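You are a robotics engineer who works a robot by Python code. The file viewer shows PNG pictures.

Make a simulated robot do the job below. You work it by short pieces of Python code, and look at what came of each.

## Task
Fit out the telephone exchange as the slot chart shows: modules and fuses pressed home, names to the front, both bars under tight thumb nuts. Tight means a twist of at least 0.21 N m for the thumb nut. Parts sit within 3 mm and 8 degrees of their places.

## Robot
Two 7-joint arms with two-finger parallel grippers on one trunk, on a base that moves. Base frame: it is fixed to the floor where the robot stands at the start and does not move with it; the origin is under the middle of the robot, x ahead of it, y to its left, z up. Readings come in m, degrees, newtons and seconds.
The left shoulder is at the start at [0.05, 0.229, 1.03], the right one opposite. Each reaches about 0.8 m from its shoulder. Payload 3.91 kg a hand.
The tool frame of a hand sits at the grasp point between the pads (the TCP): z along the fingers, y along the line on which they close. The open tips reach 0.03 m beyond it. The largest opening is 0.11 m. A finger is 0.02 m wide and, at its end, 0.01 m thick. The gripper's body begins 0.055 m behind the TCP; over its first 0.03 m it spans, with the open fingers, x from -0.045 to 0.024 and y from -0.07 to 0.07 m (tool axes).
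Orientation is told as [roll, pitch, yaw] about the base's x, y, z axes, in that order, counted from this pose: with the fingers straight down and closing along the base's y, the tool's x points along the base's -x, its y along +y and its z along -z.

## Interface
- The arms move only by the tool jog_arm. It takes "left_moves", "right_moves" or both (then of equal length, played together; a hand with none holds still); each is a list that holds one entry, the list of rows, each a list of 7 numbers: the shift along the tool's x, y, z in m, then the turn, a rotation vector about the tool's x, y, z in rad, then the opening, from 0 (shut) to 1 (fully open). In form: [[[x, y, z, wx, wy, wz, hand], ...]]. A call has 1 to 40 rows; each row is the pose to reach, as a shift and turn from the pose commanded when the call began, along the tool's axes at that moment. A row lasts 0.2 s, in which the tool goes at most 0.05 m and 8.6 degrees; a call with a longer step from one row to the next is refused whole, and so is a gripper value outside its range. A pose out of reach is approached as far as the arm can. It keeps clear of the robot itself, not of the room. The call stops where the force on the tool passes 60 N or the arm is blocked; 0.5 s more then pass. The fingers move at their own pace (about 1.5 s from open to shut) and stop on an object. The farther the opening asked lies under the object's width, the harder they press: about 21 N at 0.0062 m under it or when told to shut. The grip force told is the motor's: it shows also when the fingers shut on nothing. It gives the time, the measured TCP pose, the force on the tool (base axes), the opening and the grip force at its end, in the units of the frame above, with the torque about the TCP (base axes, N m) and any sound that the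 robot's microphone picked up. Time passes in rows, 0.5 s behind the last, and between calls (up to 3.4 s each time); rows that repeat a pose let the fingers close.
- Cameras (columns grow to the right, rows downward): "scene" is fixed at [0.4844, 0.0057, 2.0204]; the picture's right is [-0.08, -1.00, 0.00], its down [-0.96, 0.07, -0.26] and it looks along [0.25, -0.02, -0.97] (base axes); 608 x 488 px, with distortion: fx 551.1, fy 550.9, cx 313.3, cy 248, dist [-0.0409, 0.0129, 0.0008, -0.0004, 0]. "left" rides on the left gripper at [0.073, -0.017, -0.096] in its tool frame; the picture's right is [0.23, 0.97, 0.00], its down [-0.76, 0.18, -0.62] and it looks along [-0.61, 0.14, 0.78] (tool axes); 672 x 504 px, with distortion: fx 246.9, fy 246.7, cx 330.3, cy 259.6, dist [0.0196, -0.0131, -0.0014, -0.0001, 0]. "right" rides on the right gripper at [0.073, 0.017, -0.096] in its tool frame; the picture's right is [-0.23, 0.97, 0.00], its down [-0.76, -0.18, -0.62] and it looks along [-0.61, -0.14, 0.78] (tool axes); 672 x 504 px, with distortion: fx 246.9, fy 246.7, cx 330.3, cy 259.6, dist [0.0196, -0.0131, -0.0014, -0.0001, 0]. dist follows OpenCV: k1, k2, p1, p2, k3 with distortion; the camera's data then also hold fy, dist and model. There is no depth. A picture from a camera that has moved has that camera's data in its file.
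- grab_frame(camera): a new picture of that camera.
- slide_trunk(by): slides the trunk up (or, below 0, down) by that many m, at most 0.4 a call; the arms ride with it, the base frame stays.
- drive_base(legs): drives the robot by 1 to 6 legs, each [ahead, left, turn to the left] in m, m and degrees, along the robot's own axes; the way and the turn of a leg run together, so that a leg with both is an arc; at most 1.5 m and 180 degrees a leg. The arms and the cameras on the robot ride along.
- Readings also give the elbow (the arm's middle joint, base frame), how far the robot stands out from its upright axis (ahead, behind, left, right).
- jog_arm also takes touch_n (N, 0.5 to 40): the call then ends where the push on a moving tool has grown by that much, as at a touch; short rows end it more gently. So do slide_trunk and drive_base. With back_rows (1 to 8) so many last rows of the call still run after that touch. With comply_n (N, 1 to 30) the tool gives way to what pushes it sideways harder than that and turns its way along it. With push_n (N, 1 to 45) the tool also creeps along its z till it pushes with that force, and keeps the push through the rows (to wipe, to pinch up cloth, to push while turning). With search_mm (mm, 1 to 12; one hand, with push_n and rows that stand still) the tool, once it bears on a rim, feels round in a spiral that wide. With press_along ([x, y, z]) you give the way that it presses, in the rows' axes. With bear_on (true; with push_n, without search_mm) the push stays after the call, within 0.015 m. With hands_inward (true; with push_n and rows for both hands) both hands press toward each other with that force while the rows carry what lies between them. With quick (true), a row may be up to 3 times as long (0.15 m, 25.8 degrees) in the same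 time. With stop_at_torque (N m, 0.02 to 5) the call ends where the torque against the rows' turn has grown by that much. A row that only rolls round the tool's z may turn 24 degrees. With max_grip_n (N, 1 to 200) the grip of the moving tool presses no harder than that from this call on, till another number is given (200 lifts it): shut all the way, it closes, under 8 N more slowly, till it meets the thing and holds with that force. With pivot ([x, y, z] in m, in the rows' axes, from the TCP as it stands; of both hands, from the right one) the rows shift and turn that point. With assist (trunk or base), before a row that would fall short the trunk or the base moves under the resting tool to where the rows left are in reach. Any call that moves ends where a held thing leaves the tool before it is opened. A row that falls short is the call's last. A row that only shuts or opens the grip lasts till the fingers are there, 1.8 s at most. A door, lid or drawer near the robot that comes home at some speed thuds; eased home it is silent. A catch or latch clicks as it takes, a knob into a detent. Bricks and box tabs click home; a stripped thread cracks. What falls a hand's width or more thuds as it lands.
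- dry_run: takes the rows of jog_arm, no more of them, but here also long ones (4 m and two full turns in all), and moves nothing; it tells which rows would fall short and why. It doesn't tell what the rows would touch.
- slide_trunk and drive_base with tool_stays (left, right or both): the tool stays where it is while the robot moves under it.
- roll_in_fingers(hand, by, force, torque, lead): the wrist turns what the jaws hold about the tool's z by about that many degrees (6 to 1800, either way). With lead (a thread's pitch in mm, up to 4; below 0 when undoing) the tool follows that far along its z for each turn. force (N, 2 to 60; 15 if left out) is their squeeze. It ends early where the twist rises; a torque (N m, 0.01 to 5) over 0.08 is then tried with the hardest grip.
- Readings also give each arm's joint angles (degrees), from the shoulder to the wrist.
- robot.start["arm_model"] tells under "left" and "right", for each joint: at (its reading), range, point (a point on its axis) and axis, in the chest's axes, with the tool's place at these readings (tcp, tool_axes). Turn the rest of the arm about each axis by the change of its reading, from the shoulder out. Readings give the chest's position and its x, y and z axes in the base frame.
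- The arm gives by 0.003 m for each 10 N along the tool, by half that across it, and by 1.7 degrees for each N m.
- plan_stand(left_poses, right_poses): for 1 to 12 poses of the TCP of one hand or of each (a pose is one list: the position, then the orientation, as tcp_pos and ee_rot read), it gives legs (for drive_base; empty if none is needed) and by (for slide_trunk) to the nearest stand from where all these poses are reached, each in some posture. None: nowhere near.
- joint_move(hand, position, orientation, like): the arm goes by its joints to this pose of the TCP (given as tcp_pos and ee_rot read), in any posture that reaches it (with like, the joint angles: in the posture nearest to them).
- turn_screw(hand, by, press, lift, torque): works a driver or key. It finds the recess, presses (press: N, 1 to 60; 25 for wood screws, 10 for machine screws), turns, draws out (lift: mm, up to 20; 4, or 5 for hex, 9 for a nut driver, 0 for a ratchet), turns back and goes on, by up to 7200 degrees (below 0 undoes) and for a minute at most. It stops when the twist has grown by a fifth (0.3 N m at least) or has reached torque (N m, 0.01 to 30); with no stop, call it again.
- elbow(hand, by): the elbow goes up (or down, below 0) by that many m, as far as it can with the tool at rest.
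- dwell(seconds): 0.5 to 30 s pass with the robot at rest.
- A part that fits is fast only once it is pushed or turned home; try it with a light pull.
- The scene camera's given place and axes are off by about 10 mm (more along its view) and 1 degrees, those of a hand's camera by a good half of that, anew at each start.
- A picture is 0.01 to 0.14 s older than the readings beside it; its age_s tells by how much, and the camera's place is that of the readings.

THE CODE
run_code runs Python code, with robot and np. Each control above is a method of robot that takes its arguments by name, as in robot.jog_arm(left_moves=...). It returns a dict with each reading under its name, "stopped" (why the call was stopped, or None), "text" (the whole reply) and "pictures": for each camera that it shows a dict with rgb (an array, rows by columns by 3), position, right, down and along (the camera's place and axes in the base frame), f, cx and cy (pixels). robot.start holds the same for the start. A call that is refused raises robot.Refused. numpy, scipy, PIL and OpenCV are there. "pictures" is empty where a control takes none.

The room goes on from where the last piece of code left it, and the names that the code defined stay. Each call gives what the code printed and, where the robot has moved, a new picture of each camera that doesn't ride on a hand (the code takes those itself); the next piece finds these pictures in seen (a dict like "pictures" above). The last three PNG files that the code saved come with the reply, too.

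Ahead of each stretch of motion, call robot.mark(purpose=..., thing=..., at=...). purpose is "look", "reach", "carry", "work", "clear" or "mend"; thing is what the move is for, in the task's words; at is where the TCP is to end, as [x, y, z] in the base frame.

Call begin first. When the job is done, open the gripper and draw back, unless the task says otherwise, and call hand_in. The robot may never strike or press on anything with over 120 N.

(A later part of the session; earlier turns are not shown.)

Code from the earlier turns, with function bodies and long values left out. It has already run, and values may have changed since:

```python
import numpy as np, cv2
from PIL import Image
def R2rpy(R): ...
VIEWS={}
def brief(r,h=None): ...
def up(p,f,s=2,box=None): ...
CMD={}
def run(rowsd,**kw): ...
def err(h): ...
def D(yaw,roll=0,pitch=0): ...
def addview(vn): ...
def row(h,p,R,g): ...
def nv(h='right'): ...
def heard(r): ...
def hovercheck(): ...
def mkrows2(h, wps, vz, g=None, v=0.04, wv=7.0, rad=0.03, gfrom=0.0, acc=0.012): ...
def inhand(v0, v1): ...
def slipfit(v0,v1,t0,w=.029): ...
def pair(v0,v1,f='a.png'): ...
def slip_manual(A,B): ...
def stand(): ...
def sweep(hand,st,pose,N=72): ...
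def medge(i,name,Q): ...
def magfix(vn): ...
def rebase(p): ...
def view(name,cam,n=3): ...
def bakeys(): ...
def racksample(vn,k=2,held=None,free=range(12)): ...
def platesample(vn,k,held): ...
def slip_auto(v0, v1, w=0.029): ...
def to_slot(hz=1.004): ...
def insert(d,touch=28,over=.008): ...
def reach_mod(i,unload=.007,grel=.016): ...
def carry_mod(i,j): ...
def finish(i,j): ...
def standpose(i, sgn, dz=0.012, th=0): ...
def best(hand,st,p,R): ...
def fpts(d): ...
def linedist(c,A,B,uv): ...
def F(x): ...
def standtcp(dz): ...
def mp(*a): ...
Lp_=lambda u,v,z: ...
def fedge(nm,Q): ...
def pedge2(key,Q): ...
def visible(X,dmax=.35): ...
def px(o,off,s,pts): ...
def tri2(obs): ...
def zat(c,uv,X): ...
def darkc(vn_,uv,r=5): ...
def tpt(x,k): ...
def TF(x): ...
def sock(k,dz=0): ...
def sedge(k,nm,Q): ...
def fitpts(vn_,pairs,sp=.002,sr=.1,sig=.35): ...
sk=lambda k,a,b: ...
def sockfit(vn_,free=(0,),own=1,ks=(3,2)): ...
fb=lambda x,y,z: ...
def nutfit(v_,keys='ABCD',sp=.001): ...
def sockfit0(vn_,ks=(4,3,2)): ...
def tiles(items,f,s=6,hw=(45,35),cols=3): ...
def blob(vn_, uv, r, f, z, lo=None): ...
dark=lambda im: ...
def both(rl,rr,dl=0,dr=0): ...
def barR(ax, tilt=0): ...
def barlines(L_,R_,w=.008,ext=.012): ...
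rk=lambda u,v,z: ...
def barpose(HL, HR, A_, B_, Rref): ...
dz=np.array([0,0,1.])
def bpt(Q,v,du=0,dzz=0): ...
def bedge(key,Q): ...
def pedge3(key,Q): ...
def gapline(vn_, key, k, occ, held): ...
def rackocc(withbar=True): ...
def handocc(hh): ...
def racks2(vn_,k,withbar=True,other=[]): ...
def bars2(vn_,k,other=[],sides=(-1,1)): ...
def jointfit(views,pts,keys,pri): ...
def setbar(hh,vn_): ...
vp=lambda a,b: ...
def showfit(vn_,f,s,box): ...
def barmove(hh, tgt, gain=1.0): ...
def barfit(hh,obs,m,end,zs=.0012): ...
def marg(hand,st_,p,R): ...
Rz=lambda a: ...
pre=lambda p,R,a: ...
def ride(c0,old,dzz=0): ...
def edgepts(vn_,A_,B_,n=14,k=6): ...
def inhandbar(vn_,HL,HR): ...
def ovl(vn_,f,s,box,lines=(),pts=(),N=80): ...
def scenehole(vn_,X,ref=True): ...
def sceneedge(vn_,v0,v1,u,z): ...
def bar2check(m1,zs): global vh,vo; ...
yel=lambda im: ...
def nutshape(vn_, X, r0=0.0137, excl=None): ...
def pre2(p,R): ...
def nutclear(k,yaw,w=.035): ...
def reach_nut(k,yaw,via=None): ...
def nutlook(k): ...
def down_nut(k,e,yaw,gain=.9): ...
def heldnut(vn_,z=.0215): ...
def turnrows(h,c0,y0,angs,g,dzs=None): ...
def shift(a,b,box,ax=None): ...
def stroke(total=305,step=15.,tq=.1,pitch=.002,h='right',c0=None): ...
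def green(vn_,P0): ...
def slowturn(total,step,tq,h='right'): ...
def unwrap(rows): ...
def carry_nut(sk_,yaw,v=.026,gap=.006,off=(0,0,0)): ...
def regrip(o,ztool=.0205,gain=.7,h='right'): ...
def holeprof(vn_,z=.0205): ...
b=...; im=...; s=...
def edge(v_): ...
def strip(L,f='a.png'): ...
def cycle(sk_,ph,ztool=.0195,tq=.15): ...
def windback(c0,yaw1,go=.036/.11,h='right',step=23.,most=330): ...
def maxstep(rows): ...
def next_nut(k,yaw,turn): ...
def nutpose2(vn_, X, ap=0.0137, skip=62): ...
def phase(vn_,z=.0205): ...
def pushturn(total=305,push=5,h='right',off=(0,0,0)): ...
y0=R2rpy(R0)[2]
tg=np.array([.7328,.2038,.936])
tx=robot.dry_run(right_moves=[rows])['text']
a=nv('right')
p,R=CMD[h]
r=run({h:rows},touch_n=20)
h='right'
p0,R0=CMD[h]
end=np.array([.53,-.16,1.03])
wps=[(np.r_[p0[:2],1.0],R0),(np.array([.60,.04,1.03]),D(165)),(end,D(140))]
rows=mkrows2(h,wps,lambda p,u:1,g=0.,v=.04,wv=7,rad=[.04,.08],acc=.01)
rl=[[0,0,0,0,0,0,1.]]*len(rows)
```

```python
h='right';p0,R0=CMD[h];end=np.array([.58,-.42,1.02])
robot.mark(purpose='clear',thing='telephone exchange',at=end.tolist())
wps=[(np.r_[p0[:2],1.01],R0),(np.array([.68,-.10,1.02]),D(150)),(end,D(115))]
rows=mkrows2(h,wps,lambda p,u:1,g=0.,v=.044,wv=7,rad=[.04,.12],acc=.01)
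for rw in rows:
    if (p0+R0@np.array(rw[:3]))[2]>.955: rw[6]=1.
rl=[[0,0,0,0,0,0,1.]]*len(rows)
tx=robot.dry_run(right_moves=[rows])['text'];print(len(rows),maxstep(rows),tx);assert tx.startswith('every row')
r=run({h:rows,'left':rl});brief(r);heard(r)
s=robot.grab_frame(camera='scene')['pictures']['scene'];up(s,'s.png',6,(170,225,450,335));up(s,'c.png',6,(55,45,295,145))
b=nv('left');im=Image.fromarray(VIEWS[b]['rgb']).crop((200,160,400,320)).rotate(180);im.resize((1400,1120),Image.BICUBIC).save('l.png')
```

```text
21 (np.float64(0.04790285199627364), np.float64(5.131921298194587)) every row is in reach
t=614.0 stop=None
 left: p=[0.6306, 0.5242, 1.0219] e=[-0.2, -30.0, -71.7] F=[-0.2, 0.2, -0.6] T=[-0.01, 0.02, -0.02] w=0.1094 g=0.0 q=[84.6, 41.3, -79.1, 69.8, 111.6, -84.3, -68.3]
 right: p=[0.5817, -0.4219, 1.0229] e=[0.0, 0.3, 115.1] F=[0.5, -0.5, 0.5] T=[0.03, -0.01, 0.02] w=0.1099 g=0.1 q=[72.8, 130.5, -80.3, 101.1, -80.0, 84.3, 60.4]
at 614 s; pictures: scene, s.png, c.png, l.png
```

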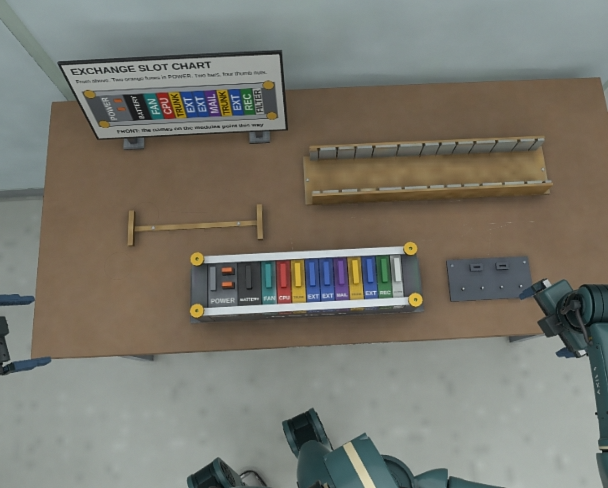

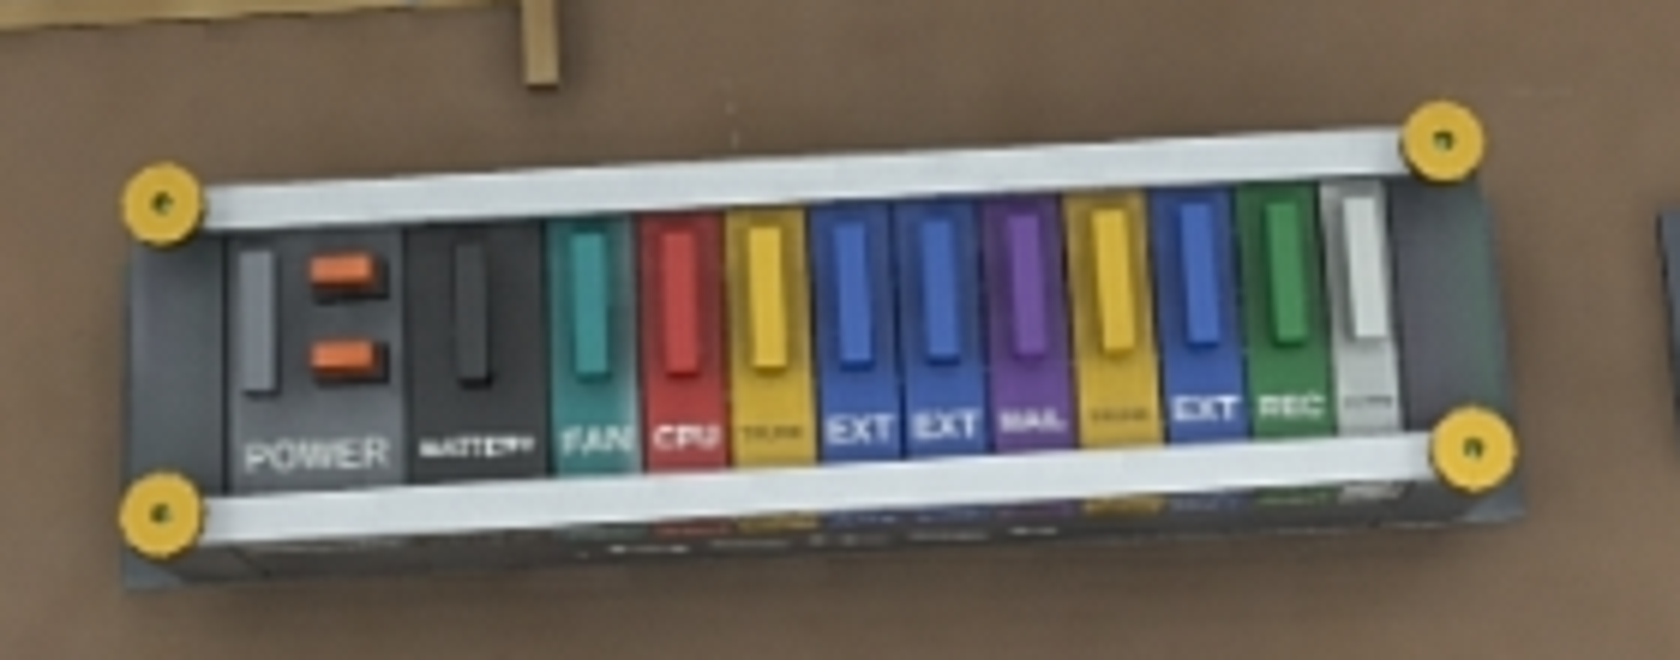

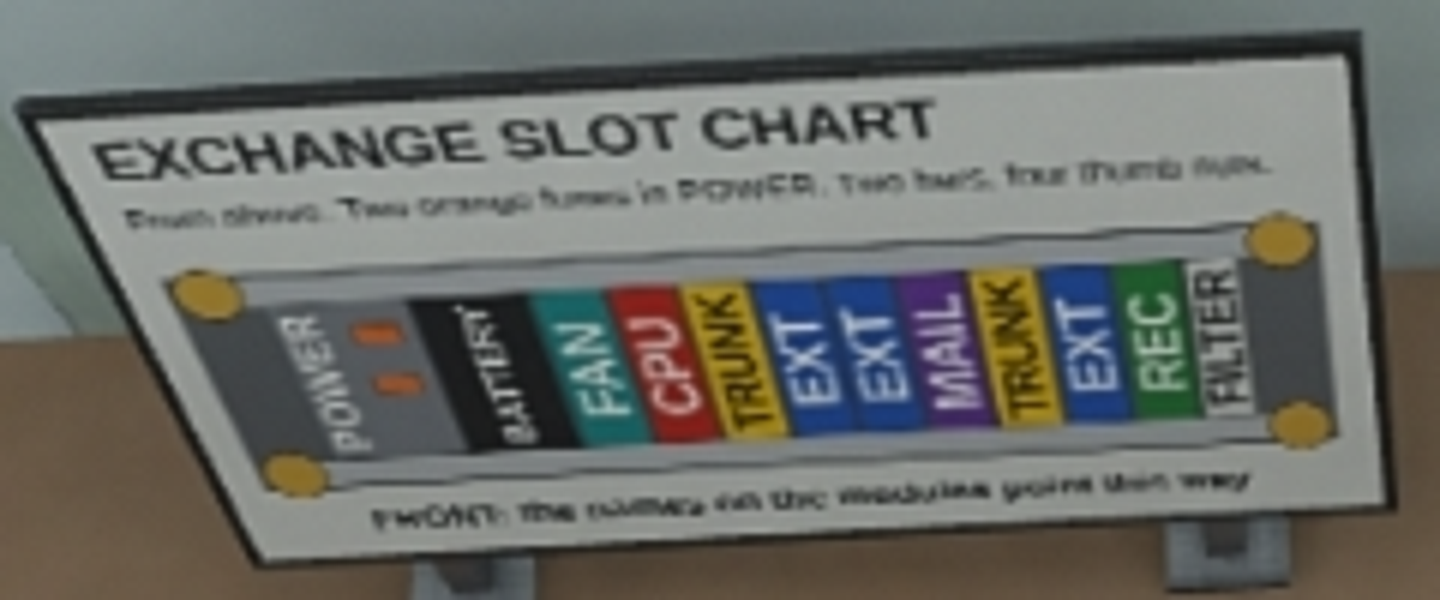

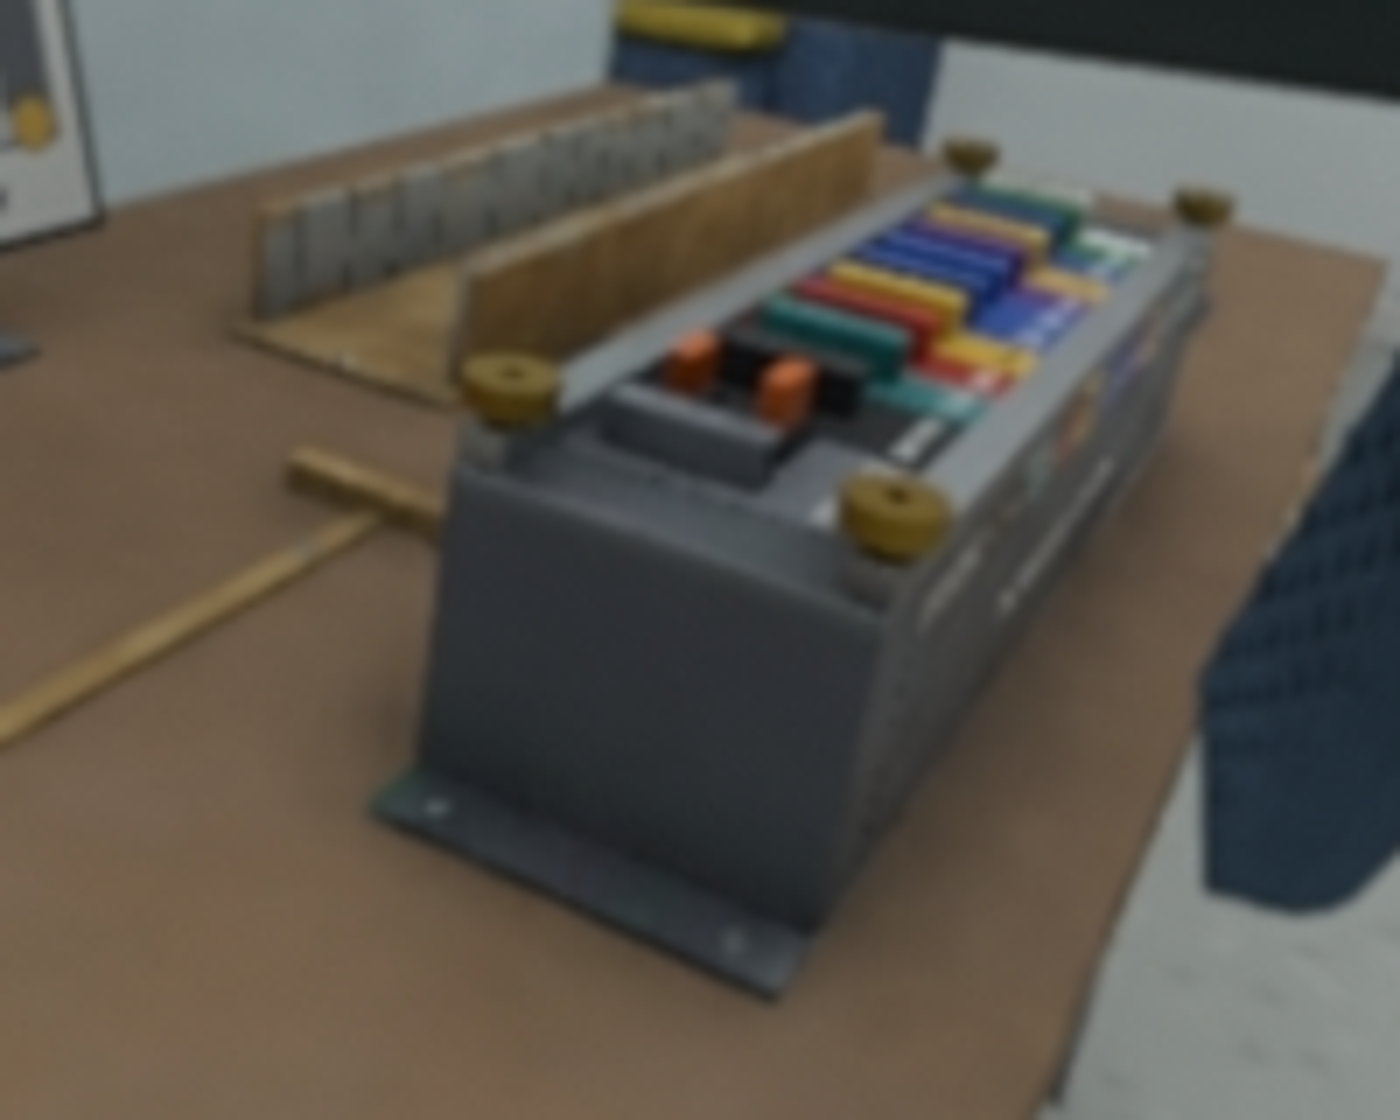

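Request:
hand_in()

```text
Handed in.
```

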